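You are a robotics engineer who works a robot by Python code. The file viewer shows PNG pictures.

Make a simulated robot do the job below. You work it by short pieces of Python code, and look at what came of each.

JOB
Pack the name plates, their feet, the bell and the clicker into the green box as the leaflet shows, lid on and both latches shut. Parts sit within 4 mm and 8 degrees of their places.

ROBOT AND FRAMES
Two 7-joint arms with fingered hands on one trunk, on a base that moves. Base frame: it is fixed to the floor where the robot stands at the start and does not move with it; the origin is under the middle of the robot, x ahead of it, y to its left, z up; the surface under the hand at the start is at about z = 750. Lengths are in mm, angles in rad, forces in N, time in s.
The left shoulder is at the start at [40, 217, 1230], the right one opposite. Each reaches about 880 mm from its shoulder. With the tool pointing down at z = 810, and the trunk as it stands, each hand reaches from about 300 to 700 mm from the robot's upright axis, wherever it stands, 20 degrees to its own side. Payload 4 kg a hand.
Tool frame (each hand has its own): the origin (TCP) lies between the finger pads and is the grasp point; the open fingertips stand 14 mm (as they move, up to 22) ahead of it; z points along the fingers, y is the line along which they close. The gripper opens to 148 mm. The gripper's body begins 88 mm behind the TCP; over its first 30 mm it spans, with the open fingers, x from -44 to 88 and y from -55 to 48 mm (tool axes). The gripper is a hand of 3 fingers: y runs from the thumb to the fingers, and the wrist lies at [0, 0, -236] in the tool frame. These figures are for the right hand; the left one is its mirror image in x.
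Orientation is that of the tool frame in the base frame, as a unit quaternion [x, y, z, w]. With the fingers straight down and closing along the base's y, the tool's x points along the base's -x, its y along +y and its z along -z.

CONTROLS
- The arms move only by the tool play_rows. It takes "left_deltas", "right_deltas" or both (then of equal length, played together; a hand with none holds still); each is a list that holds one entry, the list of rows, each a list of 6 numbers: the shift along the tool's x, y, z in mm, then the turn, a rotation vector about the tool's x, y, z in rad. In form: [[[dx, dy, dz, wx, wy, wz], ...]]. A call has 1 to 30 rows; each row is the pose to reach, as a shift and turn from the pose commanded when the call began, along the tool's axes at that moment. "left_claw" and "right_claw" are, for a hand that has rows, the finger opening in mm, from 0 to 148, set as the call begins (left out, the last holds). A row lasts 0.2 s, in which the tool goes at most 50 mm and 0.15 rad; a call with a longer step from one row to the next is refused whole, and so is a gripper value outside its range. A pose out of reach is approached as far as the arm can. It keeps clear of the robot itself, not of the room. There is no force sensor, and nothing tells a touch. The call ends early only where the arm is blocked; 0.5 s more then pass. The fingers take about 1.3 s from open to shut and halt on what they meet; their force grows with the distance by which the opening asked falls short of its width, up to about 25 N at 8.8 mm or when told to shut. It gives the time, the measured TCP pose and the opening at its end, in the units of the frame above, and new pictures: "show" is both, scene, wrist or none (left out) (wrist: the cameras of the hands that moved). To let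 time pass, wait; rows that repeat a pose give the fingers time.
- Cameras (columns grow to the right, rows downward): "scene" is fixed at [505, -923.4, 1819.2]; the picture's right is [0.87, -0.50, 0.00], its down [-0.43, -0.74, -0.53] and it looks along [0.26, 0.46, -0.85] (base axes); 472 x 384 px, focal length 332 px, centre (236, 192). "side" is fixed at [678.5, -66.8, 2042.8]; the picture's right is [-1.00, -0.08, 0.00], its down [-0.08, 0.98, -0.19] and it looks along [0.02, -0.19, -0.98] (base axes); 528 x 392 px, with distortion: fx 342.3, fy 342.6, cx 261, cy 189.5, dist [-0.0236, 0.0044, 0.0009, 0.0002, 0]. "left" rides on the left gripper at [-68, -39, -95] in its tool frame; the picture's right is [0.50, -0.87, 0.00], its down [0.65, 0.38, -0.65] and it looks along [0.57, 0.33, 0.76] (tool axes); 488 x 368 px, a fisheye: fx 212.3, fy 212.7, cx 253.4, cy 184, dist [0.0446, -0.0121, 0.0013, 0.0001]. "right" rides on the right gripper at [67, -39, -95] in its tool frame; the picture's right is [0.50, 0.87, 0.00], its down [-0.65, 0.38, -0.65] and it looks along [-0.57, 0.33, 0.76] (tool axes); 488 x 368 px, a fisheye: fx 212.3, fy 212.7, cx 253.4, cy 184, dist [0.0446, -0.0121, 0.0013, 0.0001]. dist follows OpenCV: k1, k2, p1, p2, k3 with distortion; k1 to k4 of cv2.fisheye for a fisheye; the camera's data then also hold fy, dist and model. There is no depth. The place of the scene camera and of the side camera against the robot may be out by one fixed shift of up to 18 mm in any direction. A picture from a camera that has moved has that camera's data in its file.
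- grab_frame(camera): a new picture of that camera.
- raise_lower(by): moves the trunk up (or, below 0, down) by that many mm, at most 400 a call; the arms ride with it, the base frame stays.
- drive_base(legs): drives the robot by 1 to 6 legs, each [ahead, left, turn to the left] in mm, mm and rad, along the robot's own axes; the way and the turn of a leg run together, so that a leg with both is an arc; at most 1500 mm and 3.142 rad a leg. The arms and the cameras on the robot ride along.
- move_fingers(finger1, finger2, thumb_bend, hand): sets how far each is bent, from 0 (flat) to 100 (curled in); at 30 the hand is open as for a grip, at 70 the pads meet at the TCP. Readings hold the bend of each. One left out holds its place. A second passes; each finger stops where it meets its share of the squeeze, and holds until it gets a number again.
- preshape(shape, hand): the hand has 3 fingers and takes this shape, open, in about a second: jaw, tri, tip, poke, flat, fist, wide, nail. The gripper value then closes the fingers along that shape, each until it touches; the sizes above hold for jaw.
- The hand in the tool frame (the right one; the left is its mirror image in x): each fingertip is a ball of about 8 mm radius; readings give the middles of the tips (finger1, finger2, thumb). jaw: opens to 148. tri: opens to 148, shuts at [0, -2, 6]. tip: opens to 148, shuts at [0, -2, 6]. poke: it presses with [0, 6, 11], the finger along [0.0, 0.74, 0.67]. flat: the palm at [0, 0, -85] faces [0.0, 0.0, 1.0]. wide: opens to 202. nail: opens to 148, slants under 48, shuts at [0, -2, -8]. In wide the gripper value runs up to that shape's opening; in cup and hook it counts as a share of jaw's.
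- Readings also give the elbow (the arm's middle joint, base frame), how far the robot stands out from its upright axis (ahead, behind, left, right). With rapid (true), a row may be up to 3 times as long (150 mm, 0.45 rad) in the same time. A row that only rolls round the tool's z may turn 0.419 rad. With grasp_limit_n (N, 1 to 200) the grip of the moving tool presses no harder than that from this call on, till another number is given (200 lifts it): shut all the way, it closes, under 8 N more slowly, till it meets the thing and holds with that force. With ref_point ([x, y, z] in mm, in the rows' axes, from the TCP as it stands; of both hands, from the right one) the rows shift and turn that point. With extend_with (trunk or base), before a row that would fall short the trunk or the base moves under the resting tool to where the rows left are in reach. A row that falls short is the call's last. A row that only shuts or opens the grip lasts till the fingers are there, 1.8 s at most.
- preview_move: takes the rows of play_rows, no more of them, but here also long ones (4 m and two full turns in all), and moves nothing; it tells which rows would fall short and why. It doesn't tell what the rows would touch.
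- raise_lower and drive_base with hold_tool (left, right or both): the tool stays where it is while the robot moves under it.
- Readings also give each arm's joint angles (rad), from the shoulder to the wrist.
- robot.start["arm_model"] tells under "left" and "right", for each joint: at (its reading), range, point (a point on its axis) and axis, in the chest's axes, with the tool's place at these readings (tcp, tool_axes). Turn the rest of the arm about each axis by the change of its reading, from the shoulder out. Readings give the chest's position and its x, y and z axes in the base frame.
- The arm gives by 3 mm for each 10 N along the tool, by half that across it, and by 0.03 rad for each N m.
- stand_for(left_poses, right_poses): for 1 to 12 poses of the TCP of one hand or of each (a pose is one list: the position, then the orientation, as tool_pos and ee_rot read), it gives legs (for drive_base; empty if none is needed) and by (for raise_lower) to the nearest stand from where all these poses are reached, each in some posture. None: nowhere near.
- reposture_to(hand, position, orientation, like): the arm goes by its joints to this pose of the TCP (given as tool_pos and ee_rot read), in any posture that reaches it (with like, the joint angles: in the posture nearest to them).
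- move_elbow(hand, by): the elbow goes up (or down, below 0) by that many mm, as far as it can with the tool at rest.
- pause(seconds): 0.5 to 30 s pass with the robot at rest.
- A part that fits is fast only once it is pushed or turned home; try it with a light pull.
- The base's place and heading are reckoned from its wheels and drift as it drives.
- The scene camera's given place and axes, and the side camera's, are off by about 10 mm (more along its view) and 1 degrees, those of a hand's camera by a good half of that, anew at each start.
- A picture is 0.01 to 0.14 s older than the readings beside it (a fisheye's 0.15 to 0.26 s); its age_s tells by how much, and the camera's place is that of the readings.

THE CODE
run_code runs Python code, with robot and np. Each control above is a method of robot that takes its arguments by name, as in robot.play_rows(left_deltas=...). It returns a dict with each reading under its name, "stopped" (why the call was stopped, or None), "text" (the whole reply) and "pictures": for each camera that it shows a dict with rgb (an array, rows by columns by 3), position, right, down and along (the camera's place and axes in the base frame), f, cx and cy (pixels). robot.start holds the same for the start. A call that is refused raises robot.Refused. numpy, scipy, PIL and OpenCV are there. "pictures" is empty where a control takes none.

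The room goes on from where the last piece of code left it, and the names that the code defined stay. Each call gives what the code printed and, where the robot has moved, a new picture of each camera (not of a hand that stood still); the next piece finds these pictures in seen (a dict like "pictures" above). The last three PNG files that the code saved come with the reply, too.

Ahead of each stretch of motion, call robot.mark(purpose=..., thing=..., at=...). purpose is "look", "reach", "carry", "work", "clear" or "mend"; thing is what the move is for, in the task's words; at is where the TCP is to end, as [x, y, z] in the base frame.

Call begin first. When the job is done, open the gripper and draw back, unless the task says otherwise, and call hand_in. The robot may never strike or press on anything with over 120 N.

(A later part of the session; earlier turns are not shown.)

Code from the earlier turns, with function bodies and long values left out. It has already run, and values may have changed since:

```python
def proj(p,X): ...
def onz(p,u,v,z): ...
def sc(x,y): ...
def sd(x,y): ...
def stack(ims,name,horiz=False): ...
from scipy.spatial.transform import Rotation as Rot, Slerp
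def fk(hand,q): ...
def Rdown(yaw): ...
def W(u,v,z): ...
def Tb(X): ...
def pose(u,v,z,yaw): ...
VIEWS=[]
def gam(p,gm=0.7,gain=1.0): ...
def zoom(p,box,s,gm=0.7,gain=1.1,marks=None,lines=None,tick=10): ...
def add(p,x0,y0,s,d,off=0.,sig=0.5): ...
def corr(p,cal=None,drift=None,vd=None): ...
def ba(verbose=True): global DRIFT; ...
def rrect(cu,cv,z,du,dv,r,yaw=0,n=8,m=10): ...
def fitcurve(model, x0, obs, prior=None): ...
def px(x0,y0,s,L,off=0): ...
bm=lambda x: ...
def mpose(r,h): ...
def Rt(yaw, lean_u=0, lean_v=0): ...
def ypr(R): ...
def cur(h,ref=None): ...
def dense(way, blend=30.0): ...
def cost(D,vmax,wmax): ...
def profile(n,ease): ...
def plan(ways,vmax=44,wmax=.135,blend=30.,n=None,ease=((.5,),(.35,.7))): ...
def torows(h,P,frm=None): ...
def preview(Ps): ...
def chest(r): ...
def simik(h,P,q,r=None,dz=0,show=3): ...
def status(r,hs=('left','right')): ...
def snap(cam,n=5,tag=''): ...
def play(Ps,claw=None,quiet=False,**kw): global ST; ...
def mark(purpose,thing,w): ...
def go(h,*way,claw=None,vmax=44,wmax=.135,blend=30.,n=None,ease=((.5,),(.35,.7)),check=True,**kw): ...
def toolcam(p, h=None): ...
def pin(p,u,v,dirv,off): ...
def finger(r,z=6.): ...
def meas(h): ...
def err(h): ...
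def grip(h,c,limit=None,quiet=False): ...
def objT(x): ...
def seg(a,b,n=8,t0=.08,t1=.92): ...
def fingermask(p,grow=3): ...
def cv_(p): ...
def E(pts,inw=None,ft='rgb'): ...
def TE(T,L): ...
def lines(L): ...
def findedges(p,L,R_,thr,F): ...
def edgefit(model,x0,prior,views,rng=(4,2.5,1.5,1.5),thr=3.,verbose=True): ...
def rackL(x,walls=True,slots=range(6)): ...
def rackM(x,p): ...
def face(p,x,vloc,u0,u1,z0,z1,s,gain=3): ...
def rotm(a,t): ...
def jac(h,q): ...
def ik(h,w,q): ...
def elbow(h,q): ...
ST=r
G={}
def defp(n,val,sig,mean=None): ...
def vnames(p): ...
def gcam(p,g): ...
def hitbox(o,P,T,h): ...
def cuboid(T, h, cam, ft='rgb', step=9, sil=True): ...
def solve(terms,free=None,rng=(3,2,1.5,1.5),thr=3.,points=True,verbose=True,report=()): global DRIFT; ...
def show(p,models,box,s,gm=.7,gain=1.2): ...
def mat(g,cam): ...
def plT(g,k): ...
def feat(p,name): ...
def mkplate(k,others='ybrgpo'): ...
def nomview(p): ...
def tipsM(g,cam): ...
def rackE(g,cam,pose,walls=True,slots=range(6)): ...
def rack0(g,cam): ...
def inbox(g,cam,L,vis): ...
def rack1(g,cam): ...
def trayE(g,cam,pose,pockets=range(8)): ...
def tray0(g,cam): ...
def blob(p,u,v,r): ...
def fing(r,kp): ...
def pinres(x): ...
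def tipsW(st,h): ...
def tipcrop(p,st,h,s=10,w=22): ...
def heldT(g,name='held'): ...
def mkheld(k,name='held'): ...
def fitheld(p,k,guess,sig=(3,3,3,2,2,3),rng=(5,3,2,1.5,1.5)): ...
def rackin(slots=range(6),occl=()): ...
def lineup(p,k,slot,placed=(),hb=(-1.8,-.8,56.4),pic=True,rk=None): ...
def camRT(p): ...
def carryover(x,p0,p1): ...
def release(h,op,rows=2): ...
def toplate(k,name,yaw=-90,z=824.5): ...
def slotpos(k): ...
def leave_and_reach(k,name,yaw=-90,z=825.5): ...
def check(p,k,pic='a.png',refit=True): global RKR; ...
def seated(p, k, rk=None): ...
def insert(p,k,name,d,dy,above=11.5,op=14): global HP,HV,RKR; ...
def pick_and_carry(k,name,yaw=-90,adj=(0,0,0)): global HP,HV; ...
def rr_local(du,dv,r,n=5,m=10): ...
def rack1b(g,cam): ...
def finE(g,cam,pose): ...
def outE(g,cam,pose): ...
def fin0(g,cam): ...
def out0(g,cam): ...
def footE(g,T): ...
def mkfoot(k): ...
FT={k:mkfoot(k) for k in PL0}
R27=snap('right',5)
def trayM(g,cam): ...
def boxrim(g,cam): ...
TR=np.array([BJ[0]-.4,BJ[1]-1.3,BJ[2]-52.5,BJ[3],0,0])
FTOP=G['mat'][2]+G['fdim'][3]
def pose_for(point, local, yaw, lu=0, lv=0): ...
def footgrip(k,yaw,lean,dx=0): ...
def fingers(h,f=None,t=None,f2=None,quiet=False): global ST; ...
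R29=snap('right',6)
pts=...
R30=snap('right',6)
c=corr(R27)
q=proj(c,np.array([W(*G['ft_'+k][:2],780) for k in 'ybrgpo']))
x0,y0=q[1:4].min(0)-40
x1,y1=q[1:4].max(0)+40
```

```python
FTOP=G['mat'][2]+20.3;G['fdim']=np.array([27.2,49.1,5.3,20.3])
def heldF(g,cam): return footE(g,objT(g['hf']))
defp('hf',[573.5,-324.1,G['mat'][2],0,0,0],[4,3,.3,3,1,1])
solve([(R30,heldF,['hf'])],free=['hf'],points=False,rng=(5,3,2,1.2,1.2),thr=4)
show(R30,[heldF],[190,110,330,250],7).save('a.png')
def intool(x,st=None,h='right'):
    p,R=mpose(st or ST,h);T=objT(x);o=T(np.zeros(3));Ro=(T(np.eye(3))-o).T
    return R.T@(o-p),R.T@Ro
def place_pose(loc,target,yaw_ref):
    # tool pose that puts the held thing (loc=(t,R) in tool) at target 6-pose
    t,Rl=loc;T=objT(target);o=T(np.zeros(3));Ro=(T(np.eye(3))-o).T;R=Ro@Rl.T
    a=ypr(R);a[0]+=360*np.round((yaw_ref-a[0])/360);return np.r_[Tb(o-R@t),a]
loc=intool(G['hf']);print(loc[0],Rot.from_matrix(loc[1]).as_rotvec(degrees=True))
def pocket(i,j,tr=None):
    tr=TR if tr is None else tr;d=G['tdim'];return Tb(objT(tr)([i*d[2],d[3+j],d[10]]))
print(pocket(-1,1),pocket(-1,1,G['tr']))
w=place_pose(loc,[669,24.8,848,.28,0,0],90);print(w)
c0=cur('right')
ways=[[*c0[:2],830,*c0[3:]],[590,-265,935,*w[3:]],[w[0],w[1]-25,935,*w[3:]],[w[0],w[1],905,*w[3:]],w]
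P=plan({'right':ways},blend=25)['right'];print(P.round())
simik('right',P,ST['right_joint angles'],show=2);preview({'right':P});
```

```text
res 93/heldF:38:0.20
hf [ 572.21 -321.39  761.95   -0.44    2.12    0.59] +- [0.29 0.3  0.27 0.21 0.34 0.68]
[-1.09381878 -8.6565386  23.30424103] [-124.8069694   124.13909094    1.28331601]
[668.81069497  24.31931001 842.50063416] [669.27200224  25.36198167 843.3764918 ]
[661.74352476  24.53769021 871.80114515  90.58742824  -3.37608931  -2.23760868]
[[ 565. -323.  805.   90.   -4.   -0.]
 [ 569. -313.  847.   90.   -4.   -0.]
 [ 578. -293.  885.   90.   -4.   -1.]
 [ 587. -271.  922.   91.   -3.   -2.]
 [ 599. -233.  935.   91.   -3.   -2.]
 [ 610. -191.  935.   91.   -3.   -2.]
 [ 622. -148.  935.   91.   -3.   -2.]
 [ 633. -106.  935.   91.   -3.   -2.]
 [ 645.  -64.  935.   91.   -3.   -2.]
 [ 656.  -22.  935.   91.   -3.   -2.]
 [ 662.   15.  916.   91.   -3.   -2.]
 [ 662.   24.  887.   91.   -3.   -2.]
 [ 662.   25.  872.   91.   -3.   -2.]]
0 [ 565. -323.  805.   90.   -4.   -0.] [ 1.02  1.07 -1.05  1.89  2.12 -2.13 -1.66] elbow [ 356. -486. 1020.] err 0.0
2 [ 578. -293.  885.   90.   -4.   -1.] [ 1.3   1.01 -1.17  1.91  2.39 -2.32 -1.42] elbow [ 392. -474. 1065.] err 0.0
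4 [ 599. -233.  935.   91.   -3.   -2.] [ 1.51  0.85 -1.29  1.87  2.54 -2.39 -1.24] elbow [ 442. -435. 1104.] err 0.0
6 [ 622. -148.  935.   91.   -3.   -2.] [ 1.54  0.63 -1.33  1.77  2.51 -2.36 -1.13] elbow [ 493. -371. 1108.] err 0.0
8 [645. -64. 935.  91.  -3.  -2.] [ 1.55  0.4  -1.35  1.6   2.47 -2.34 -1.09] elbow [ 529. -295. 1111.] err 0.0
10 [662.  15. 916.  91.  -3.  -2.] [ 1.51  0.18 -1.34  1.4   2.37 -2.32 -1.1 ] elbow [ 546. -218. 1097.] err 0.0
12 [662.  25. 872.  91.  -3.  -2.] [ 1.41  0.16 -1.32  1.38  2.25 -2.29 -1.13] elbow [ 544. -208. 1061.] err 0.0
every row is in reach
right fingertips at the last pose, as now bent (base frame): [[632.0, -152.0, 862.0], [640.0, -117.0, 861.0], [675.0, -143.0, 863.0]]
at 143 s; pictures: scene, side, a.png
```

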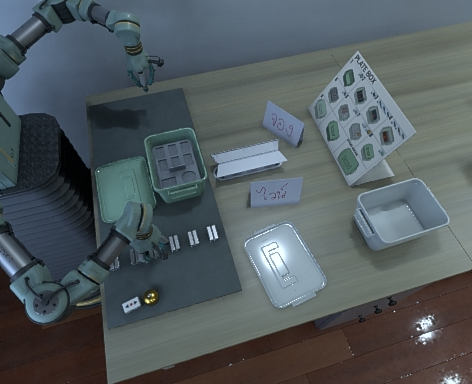

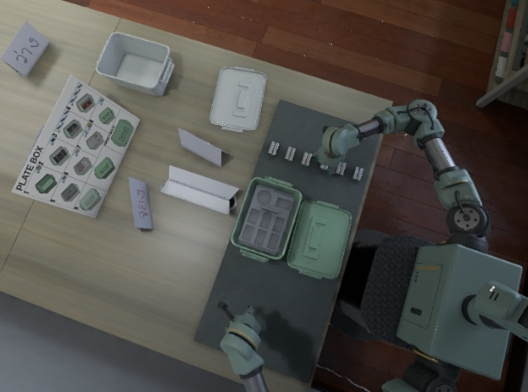

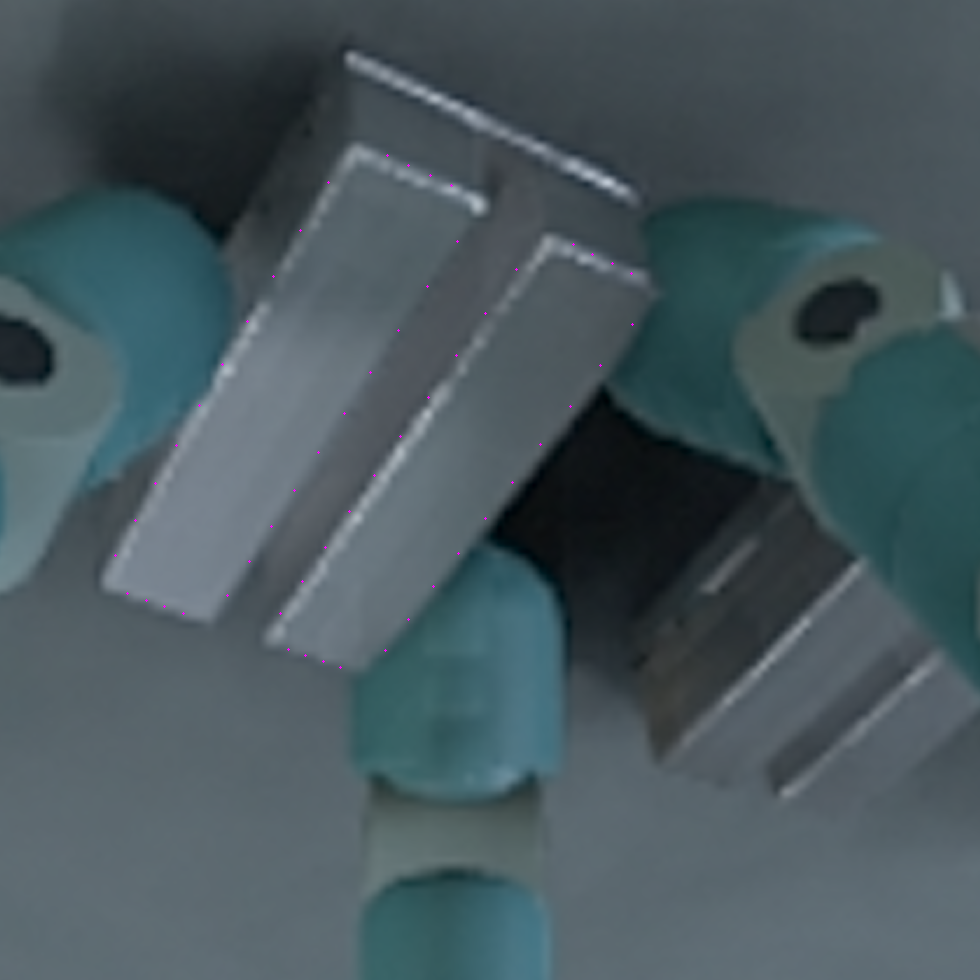

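```python
defp('hf',[572.2,-322,G['mat'][2],0,0,0],[4,3,.2,3,.2,.2])
solve([(R30,heldF,['hf'])],free=['hf'],points=False,rng=(3,2,1.2,1.2),thr=4)
hf30=G['hf'].copy();loc=intool(hf30);print(loc[0])
w=place_pose(loc,[669.2,24.8,848,.28,0,0],90);w[4:]=[-4,0];print(w)
mark('carry','foot',w)
go('right',[*c0[:2],830,*c0[3:]],[590,-265,935,*w[3:]],[w[0],w[1]-25,935,*w[3:]],[w[0],w[1],905,*w[3:]],w,blend=25)
R31=snap('right',6)
G['hf']=carryover(hf30,R30,R31);print(G['hf'])
show(R31,[heldF,trayM],[100,40,400,290],4).save('a.png')
```

```text
res 93/heldF:38:0.25
hf [ 572.3  -322.41  761.73    0.22    0.22    0.09] +- [0.11 0.18 0.19 0.2  0.19 0.2 ]
[-0.0731693  -8.76361355 23.52027756]
[662.05807514  24.85535165 872.06241007  89.99502283  -4.           0.        ]
right at [661.4  24.7 871.8  89.9  -4.   -0.1] cmd-err [-0.7 -0.1 -0.3 -0.1  0.  -0.1] open 29.1 bend [61.0, 61.0, 60.0] 
   tips [[19.0, 11.3, 11.7], [-18.1, 12.0, 11.3], [0.3, -28.4, 6.4]] q [ 1.41  0.18 -1.31  1.41  2.25 -2.26 -1.13] elbow [ 542. -217. 1061.]
t 147.2 stopped None chest z 1108.5
[670.10920999  25.1052032  847.65740092   0.15718119   0.07249537   0.10165303]
at 147 s; pictures: scene, right, side, a.png
```

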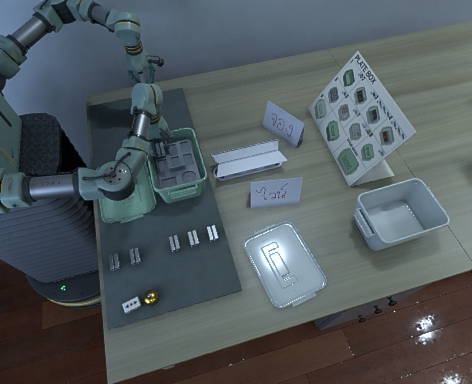

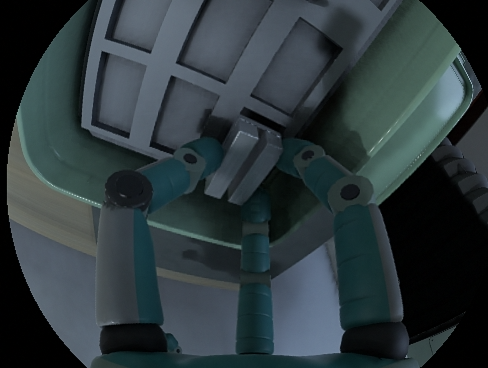

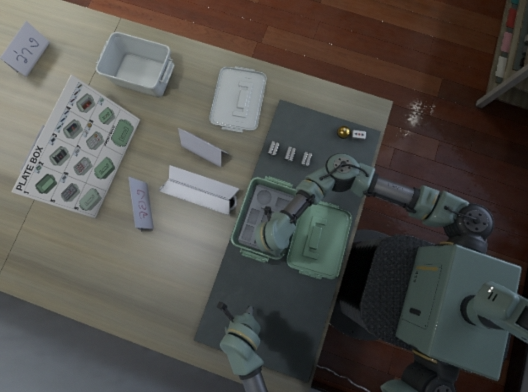

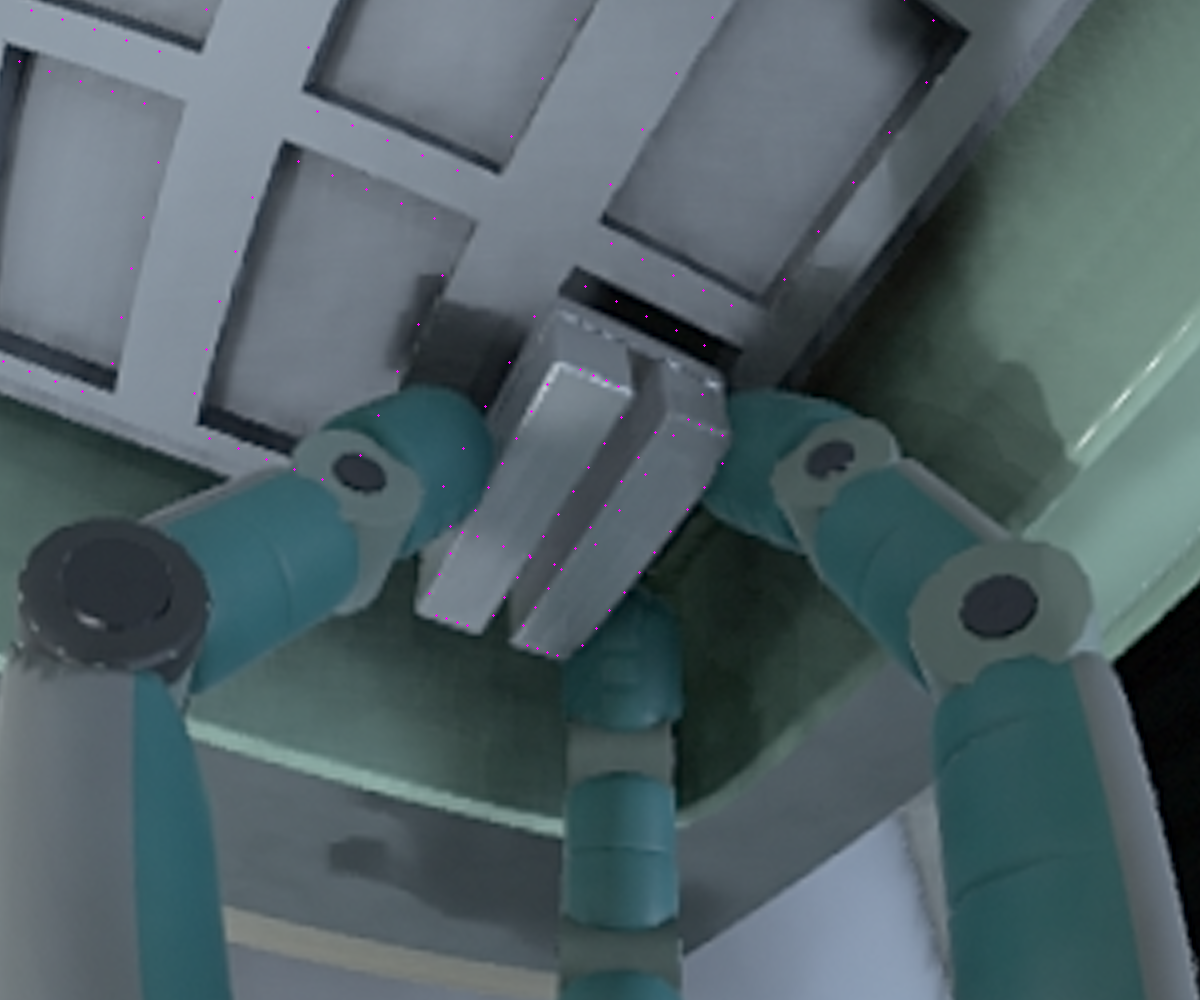

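```python
def trayP(ps):
    def trayS(g,cam): return trayE(g,cam,g['tr'],ps)
    return trayS
c=corr(R31)
for z in (842.5,845,847):
  print(z,[Tb(onz(c,100+a/4,40+b/4,z))[:2].round(1).tolist() for a,b in[(575,266),(741,350),(602,219),(762,304),(970,33),(283,140),(477,221),(197,426),(304,92),(500,175),(113,392),(185,102),(7,43)]])
defp('tr',[713.5,-47.5,833.5,.3,0,0],[5,5,5,2,.5,.5])
solve([(R31,trayP([0,1,2,4,5]),['tr'])],free=['tr'],points=False,rng=(6,4,2,1.2,1.2),thr=6)
show(R31,[heldF,trayM],[60,0,400,250],4).save('a.png')
print(pocket(-1,1,G['tr']))
```

```text
842.5 [[682.9, -2.6], [652.7, -2.7], [683.0, -11.0], [654.4, -11.1], [653.0, -63.2], [729.4, -2.3], [699.0, -2.5], [728.7, 50.9], [729.1, -9.9], [699.1, -10.3], [745.0, 50.3], [745.1, -2.3], [775.4, -2.0]]
845 [[683.5, -3.5], [653.8, -3.5], [683.5, -11.7], [655.5, -11.8], [654.2, -62.8], [729.0, -3.1], [699.2, -3.4], [728.3, 48.9], [728.7, -10.6], [699.3, -11.0], [744.2, 48.4], [744.3, -3.2], [774.1, -2.9]]
847 [[683.9, -4.2], [654.8, -4.2], [684.0, -12.3], [656.4, -12.4], [655.1, -62.5], [728.7, -3.8], [699.3, -4.1], [728.0, 47.3], [728.3, -11.2], [699.4, -11.5], [743.6, 46.8], [743.7, -3.9], [772.9, -3.6]]
res 94/trayS:74:0.20
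tr [714.32 -45.56 833.24   0.32  -0.11  -0.14] +- [0.05 0.06 0.17 0.06 0.19 0.18]
[667.93318436  23.36445614 842.96529972]
at 147 s; pictures: a.png
```

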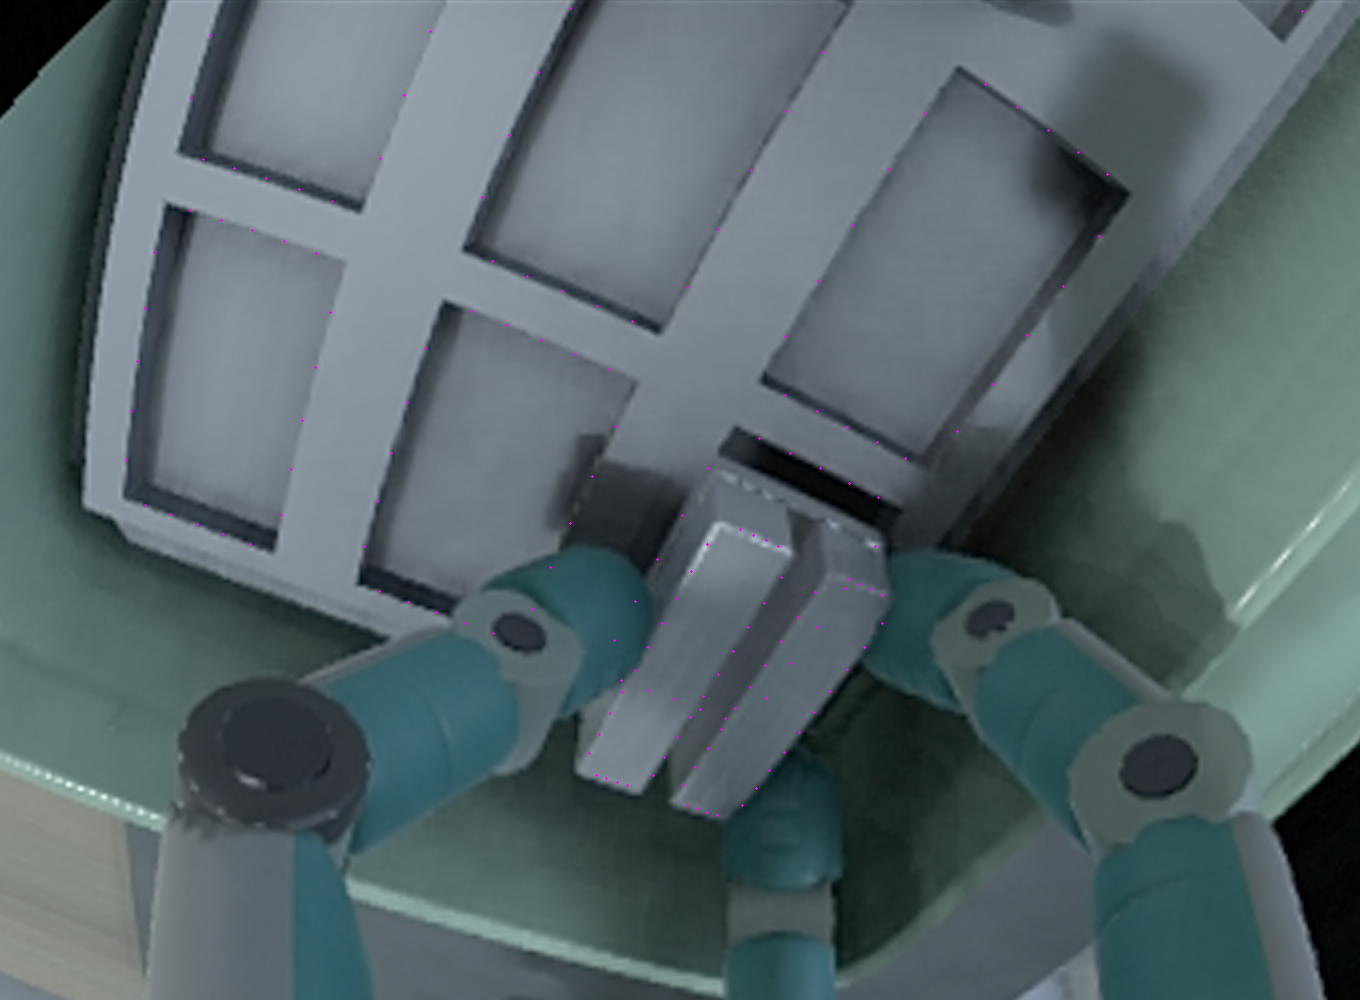

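```python
hfc=G['hf'].copy()
defp('hf',hfc,[2,2,.3,2,.4,.4])
solve([(R31,heldF,['hf'])],free=['hf'],points=False,rng=(2,1.5,1.2),thr=4)
def rect(T,a,b,z): return [T([s*a/2,t*b/2,z]) for s,t in[(1,1),(1,-1),(-1,-1),(-1,1),(1,1)]]
def dense_l(L,n=8): return np.concatenate([np.linspace(a,b,n) for a,b in zip(L[:-1],L[1:])])
def footlines(x):
    T=objT(x);return [dense_l(rect(T,28,50,0)),dense_l(rect(T,27.2,49.1,20.3))]
stack([zoom(corr(R31),[215,95,305,175],10,.6,1.6),zoom(corr(R31),[215,95,305,175],10,.6,1.6,lines=footlines(G['hf']))],'a.png',True)
```

```text
res 94/heldF:39:0.16
hf [670.68  25.26 848.4   -0.09   1.01   0.32] +- [0.17 0.25 0.25 0.21 0.26 0.36]
at 147 s; pictures: a.png
```

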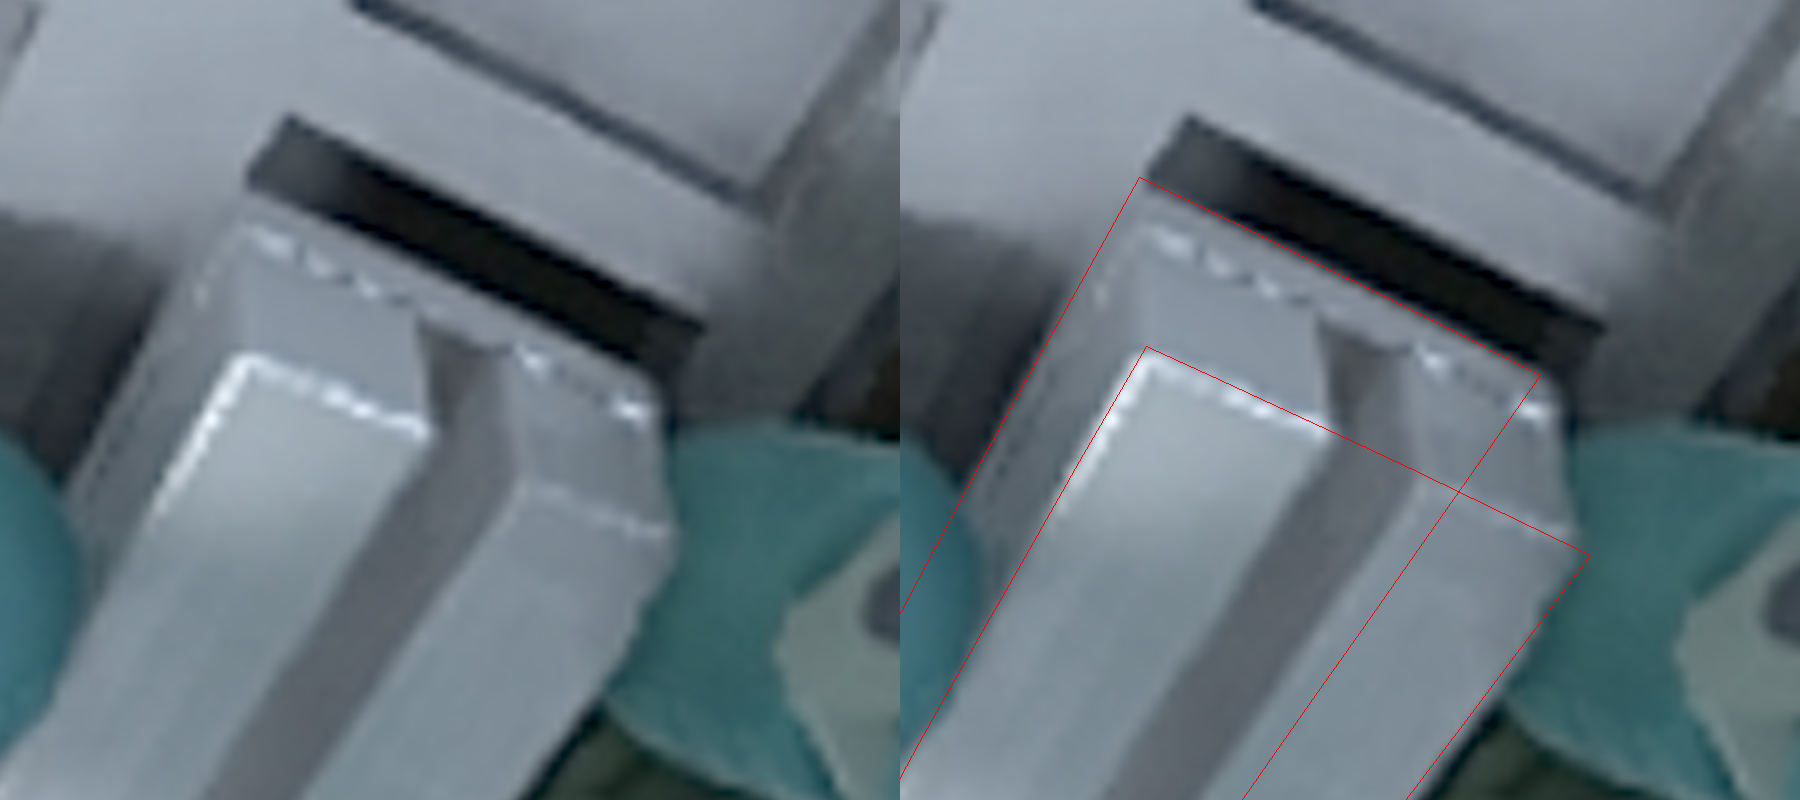

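```python
c0=cur('right');d=np.array([-2.3,-2.0,0,.2,0,0])
P=np.array([c0+d+[0,0,-1.5,0,0,0],c0+d+[0,0,-4,0,0,0],c0+d+[0,0,-9,0,0,0]])
mark('carry','foot',P[-1])
play({'right':P})
R32=snap('right',6)
G['hf']=carryover(np.array([670.2,25.4,848,0,0,0]),R31,R32);print(G['hf'])
solve([(R32,trayP([0,1,2,4,5]),['tr'])],free=['tr'],points=False,rng=(3,2,1.2,1.2),thr=6);print(pocket(-1,1,G['tr']))
stack([zoom(corr(R32),[190,95,310,215],7,.6,1.6),zoom(corr(R32),[190,95,310,215],7,.6,1.6,lines=footlines(G['hf']))],'a.png',True)
```

```text
right at [660.5  23.9 863.7  89.9  -4.   -0.1] cmd-err [ 0.8  1.1  0.6 -0.3  0.  -0.1] open 28.5 bend [61.0, 61.0, 60.0] 
   tips [[19.0, 11.3, 11.7], [-18.1, 12.0, 11.3], [0.3, -28.4, 6.4]] q [ 1.39  0.19 -1.31  1.43  2.23 -2.25 -1.13] elbow [ 544. -221. 1054.]
t 148.4 stopped None chest z 1108.5
[667.52850251  22.50746383 839.4086548   -0.03295082   0.04547807   0.08092594]
res 95/trayS:74:0.18
tr [714.08 -45.76 832.02   0.31  -0.15  -0.03] +- [0.05 0.06 0.15 0.06 0.18 0.16]
[667.72227416  23.1777218  841.78626153]
at 148 s; pictures: scene, right, side, a.png
```

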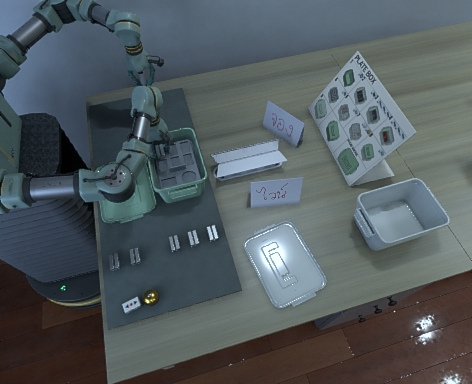

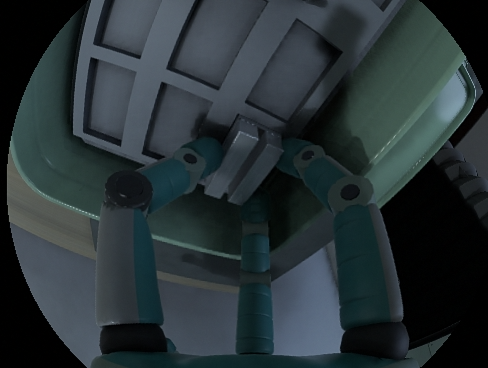

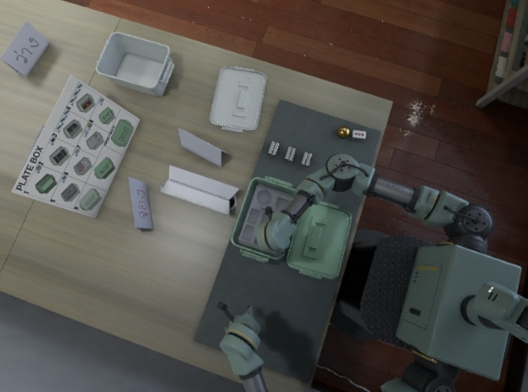

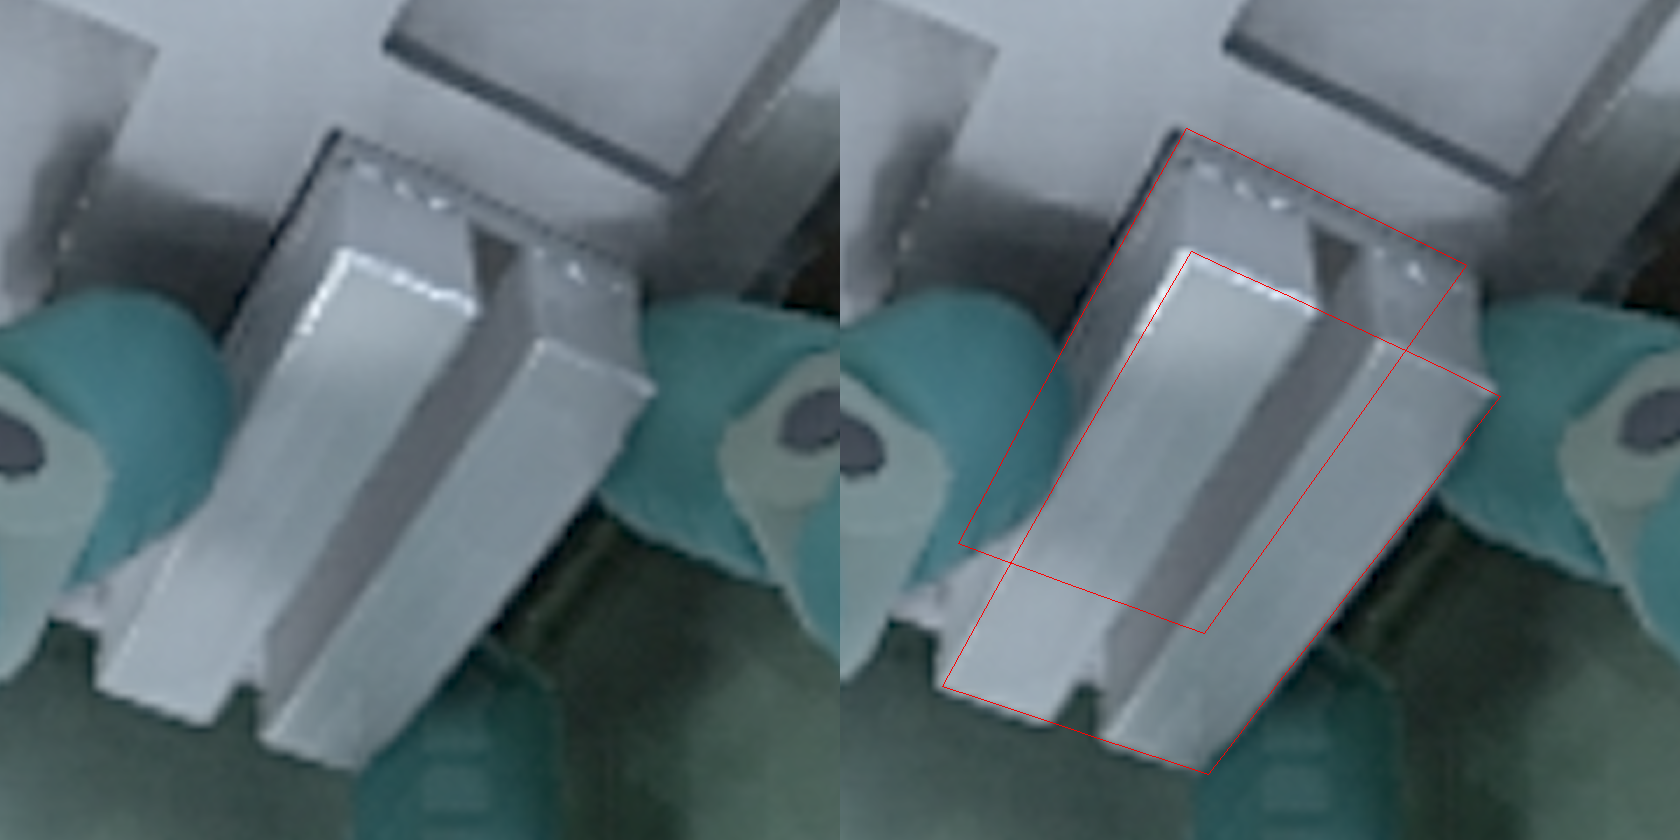

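```python
c0=cur('right')
play({'right':np.array([c0+[0,0,-2,0,0,0]])},quiet=True)
mark('clear','foot',c0+[0,0,60,0,0,0])
fingers('right',f=60,t=52)
R33=snap('right',6)
solve([(R33,trayP([0,1,2,4,5]),['tr'])],free=['tr'],points=False,rng=(3,2,1.2,1.2),thr=6);pk=pocket(-1,1,G['tr']);print(pk)
defp('hf',[pk[0],pk[1],pk[2]-7,.3,0,0],[3,3,3,3,2,2])
solve([(R33,heldF,['hf'])],free=['hf'],points=False,rng=(5,3,2,1.2,1.2),thr=4)
stack([zoom(corr(R33),[190,95,310,215],7,.6,1.6),zoom(corr(R33),[190,95,310,215],7,.6,1.6,lines=footlines(G['hf']))],'a.png',True)
```

```text
right at [658.2  22.9 860.6  89.9  -4.   -0.1] cmd-err [-1.6  0.1 -0.5 -0.3  0.  -0.1] open 43.8 bend [61.0, 61.0, 52.0] 
   tips [[20.0, 12.1, 9.4], [-18.9, 12.1, 9.9], [-0.5, -42.3, 6.8]] q [ 1.39  0.19 -1.31  1.43  2.23 -2.25 -1.13] elbow [ 542. -221. 1054.]
t 150.1 stopped None chest z 1108.5
res 96/trayS:72:0.17
tr [714.75 -44.82 832.93   0.39  -0.2   -0.12] +- [0.05 0.06 0.15 0.06 0.17 0.16]
[668.27133744  24.05793361 842.55157537]
res 96/heldF:47:0.09
hf [670.38  21.18 838.38   0.55  -0.44  -0.14] +- [0.32 0.43 0.46 0.2  0.39 0.6 ]
at 150 s; pictures: scene, right, side, a.png
```

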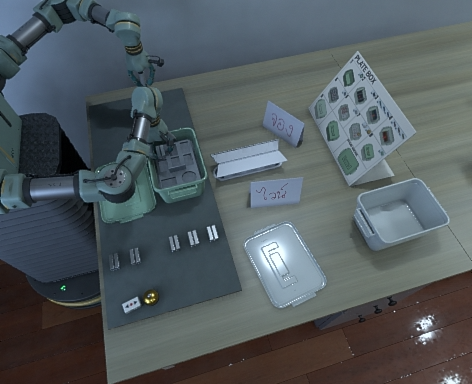

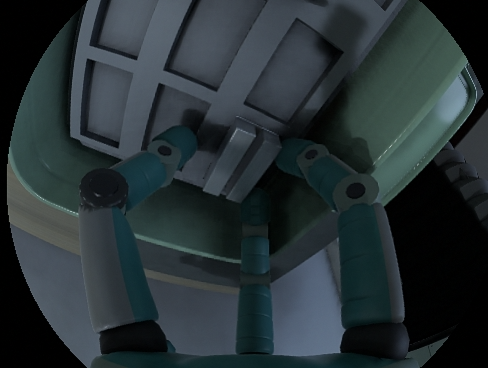

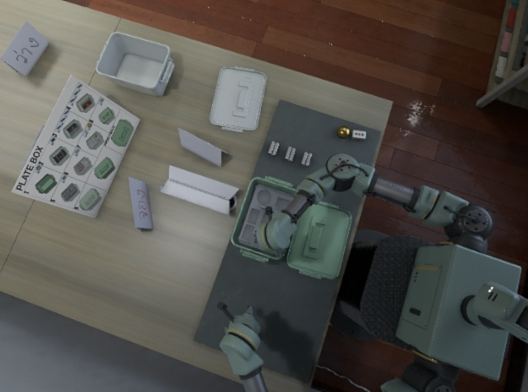

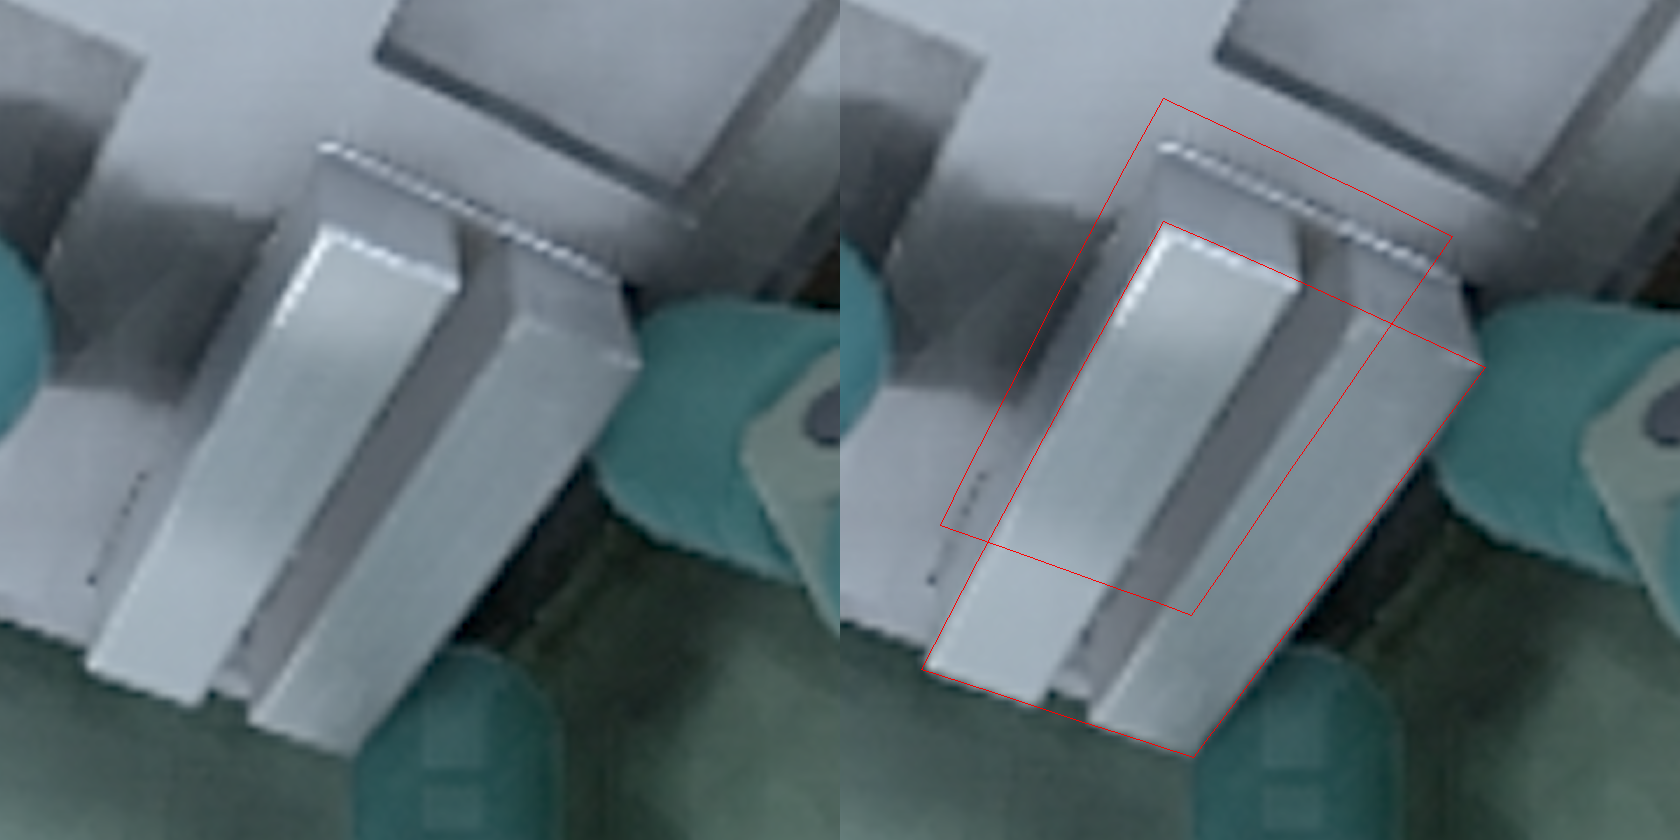

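```python
def footgrip(k,yaw,lean,dx=0,dy=-12.5):
    x=G['ft_'+k];return pose_for((x[0],x[1],FTOP-5.5),(dx,dy,5.8),yaw+x[2],lean)
c0=cur('right');w=footgrip('g',90,-4);print(w)
mark('reach','foot',w)
go('right',c0+[0,0,25,0,0,0],[c0[0]+2,c0[1],925,*c0[3:]],[w[0],-250,925,*w[3:]],[w[0],w[1],850,*w[3:]],w,blend=25,ease=((.3,.7),(.3,.65)))
R34=snap('right',6)
defp('ft_g',G['ft_g'],[4,4,3]);defp('ft_p',G['ft_p'],[4,4,3]);defp('ft_o',G['ft_o']-[0,2,0],[4,4,3])
solve([(R34,FT[k],['ft_'+k]) for k in 'gp'],free=['ft_g','ft_p'],points=False,rng=(5,3,2,1.2,1.2),thr=4)
x=G['ft_g'];print(intool([x[0],x[1],FTOP,x[2],0,0])[0])
show(R34,[FT[k] for k in 'gpo'],[10,40,400,250],4).save('a.png')
D34=snap('side',4);zoom(corr(D34),[225,165,320,270],8).save('b.png')
```

```text
[ 634.05085811 -315.85390918  782.85130887   90.71997123   -4.            0.        ]
right at [ 633.2 -315.8  783.    90.4   -4.1   -0. ] cmd-err [-0.8  0.1  0.1 -0.3 -0.1 -0. ] open 43.8 bend [60.0, 60.0, 52.0] 
   tips [[22.3, 13.4, 5.6], [-23.6, 12.7, 6.3], [0.2, -40.7, 6.1]] q [ 1.    0.88 -0.96  1.62  2.05 -2.22 -1.76] elbow [ 401. -447.  989.]
t 153.5 stopped None chest z 1110.8
res 97/ftg:50:0.27 97/ftp:34:0.24
ft_g [ 644.91 -313.89    0.72] +- [0.04 0.08 0.18]
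ft_p [ 710.61 -319.92    0.56] +- [0.04 0.08 0.22]
[ -1.81344612 -11.77599165   0.46939002]
at 153 s; pictures: scene, right, side, a.png, b.png
```

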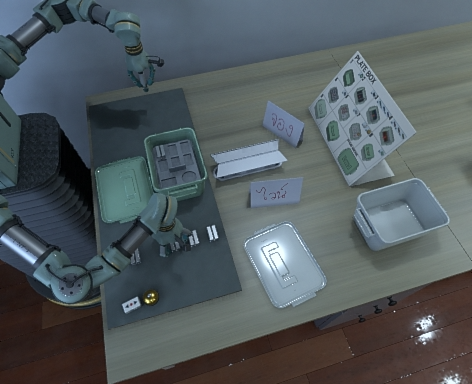

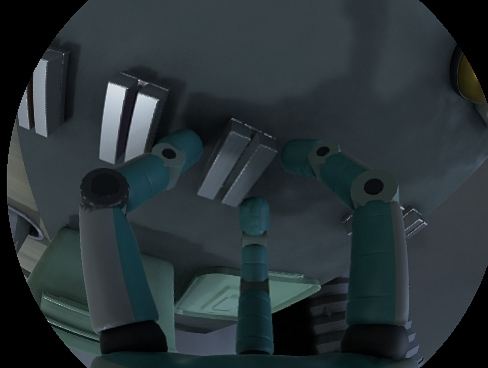

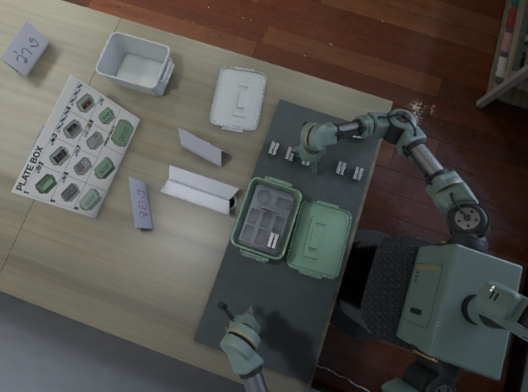

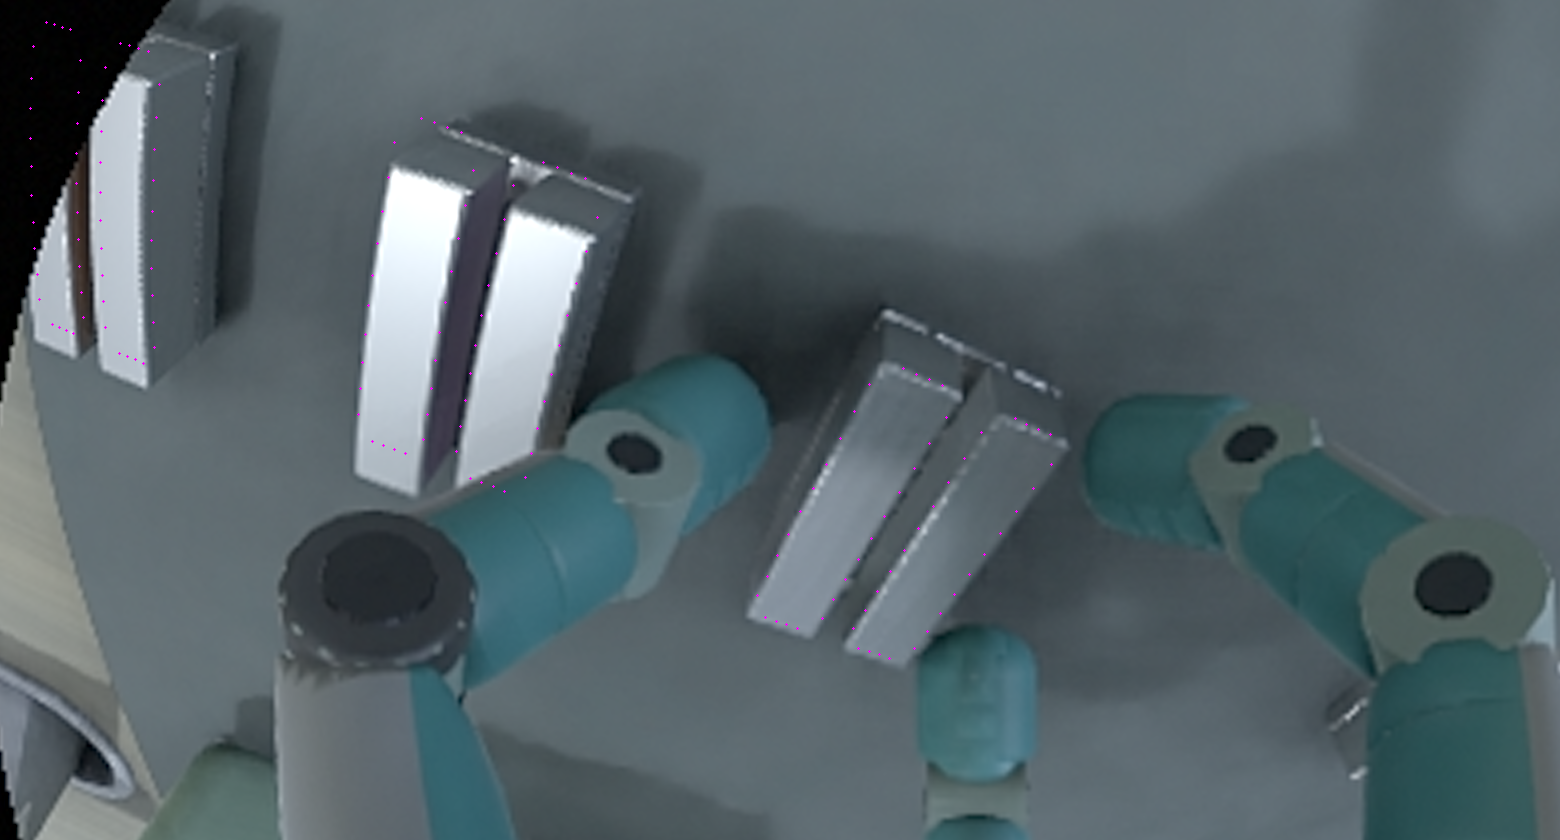

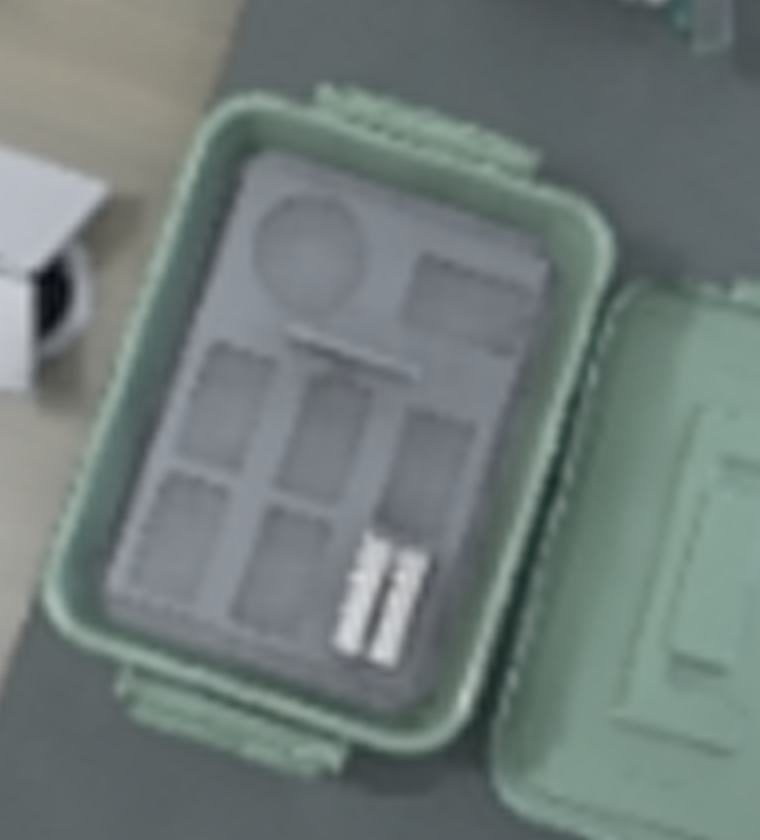

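```python
c=corr(R34)
f=lambda a,b:Tb(onz(c,10+a/4,40+b/4,FTOP))[:2].round(1).tolist()
print('p',f(392,163),f(470,192),f(514,203),f(597,238),f(353,475),f(418,497))
print('o',f(150,82),f(98,372),f(150,389),f(34,342),f(76,358))
fingers('right',f=69,t=57)
R35=snap('right',6)
defp('hf',[G['ft_g'][0],G['ft_g'][1],G['mat'][2],.7,0,0],[4,3,.2,3,.2,.2])
solve([(R35,heldF,['hf'])],free=['hf'],points=False,rng=(4,3,2,1.2,1.2),thr=4)
hf0=G['hf'].copy();loc=intool(hf0);print(loc[0])
stack([zoom(corr(R34),[190,95,310,215],7,.6,1.6),zoom(corr(R35),[190,95,310,215],7,.6,1.6,lines=footlines(G['hf']))],'a.png',True)
```

```text
p [724.2, -337.8] [713.3, -337.8] [707.5, -338.5] [696.5, -338.2] [724.2, -287.3] [712.9, -288.0]
o [764.3, -337.7] [776.4, -286.8] [764.2, -288.0] [792.7, -287.2] [781.7, -287.8]
right at [ 632.8 -314.2  782.1   90.4   -4.1   -0. ] cmd-err [-1.2  1.6 -0.8 -0.4 -0.1 -0. ] open 25.2 bend [70.0, 70.0, 56.0] 
   tips [[6.1, 5.8, 5.3], [-8.0, 5.6, 5.8], [0.6, -35.1, 5.7]] q [ 1.    0.88 -0.96  1.62  2.05 -2.22 -1.75] elbow [ 401. -446.  989.]
t 155.6 stopped None chest z 1110.8
res 99/heldF:32:0.37
hf [ 648.21 -316.99  761.52   -0.33    0.06    0.13] +- [0.11 0.16 0.19 0.22 0.2  0.2 ]
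[  2.84761764 -16.79432288  19.43160905]
at 156 s; pictures: scene, right, side, a.png
```

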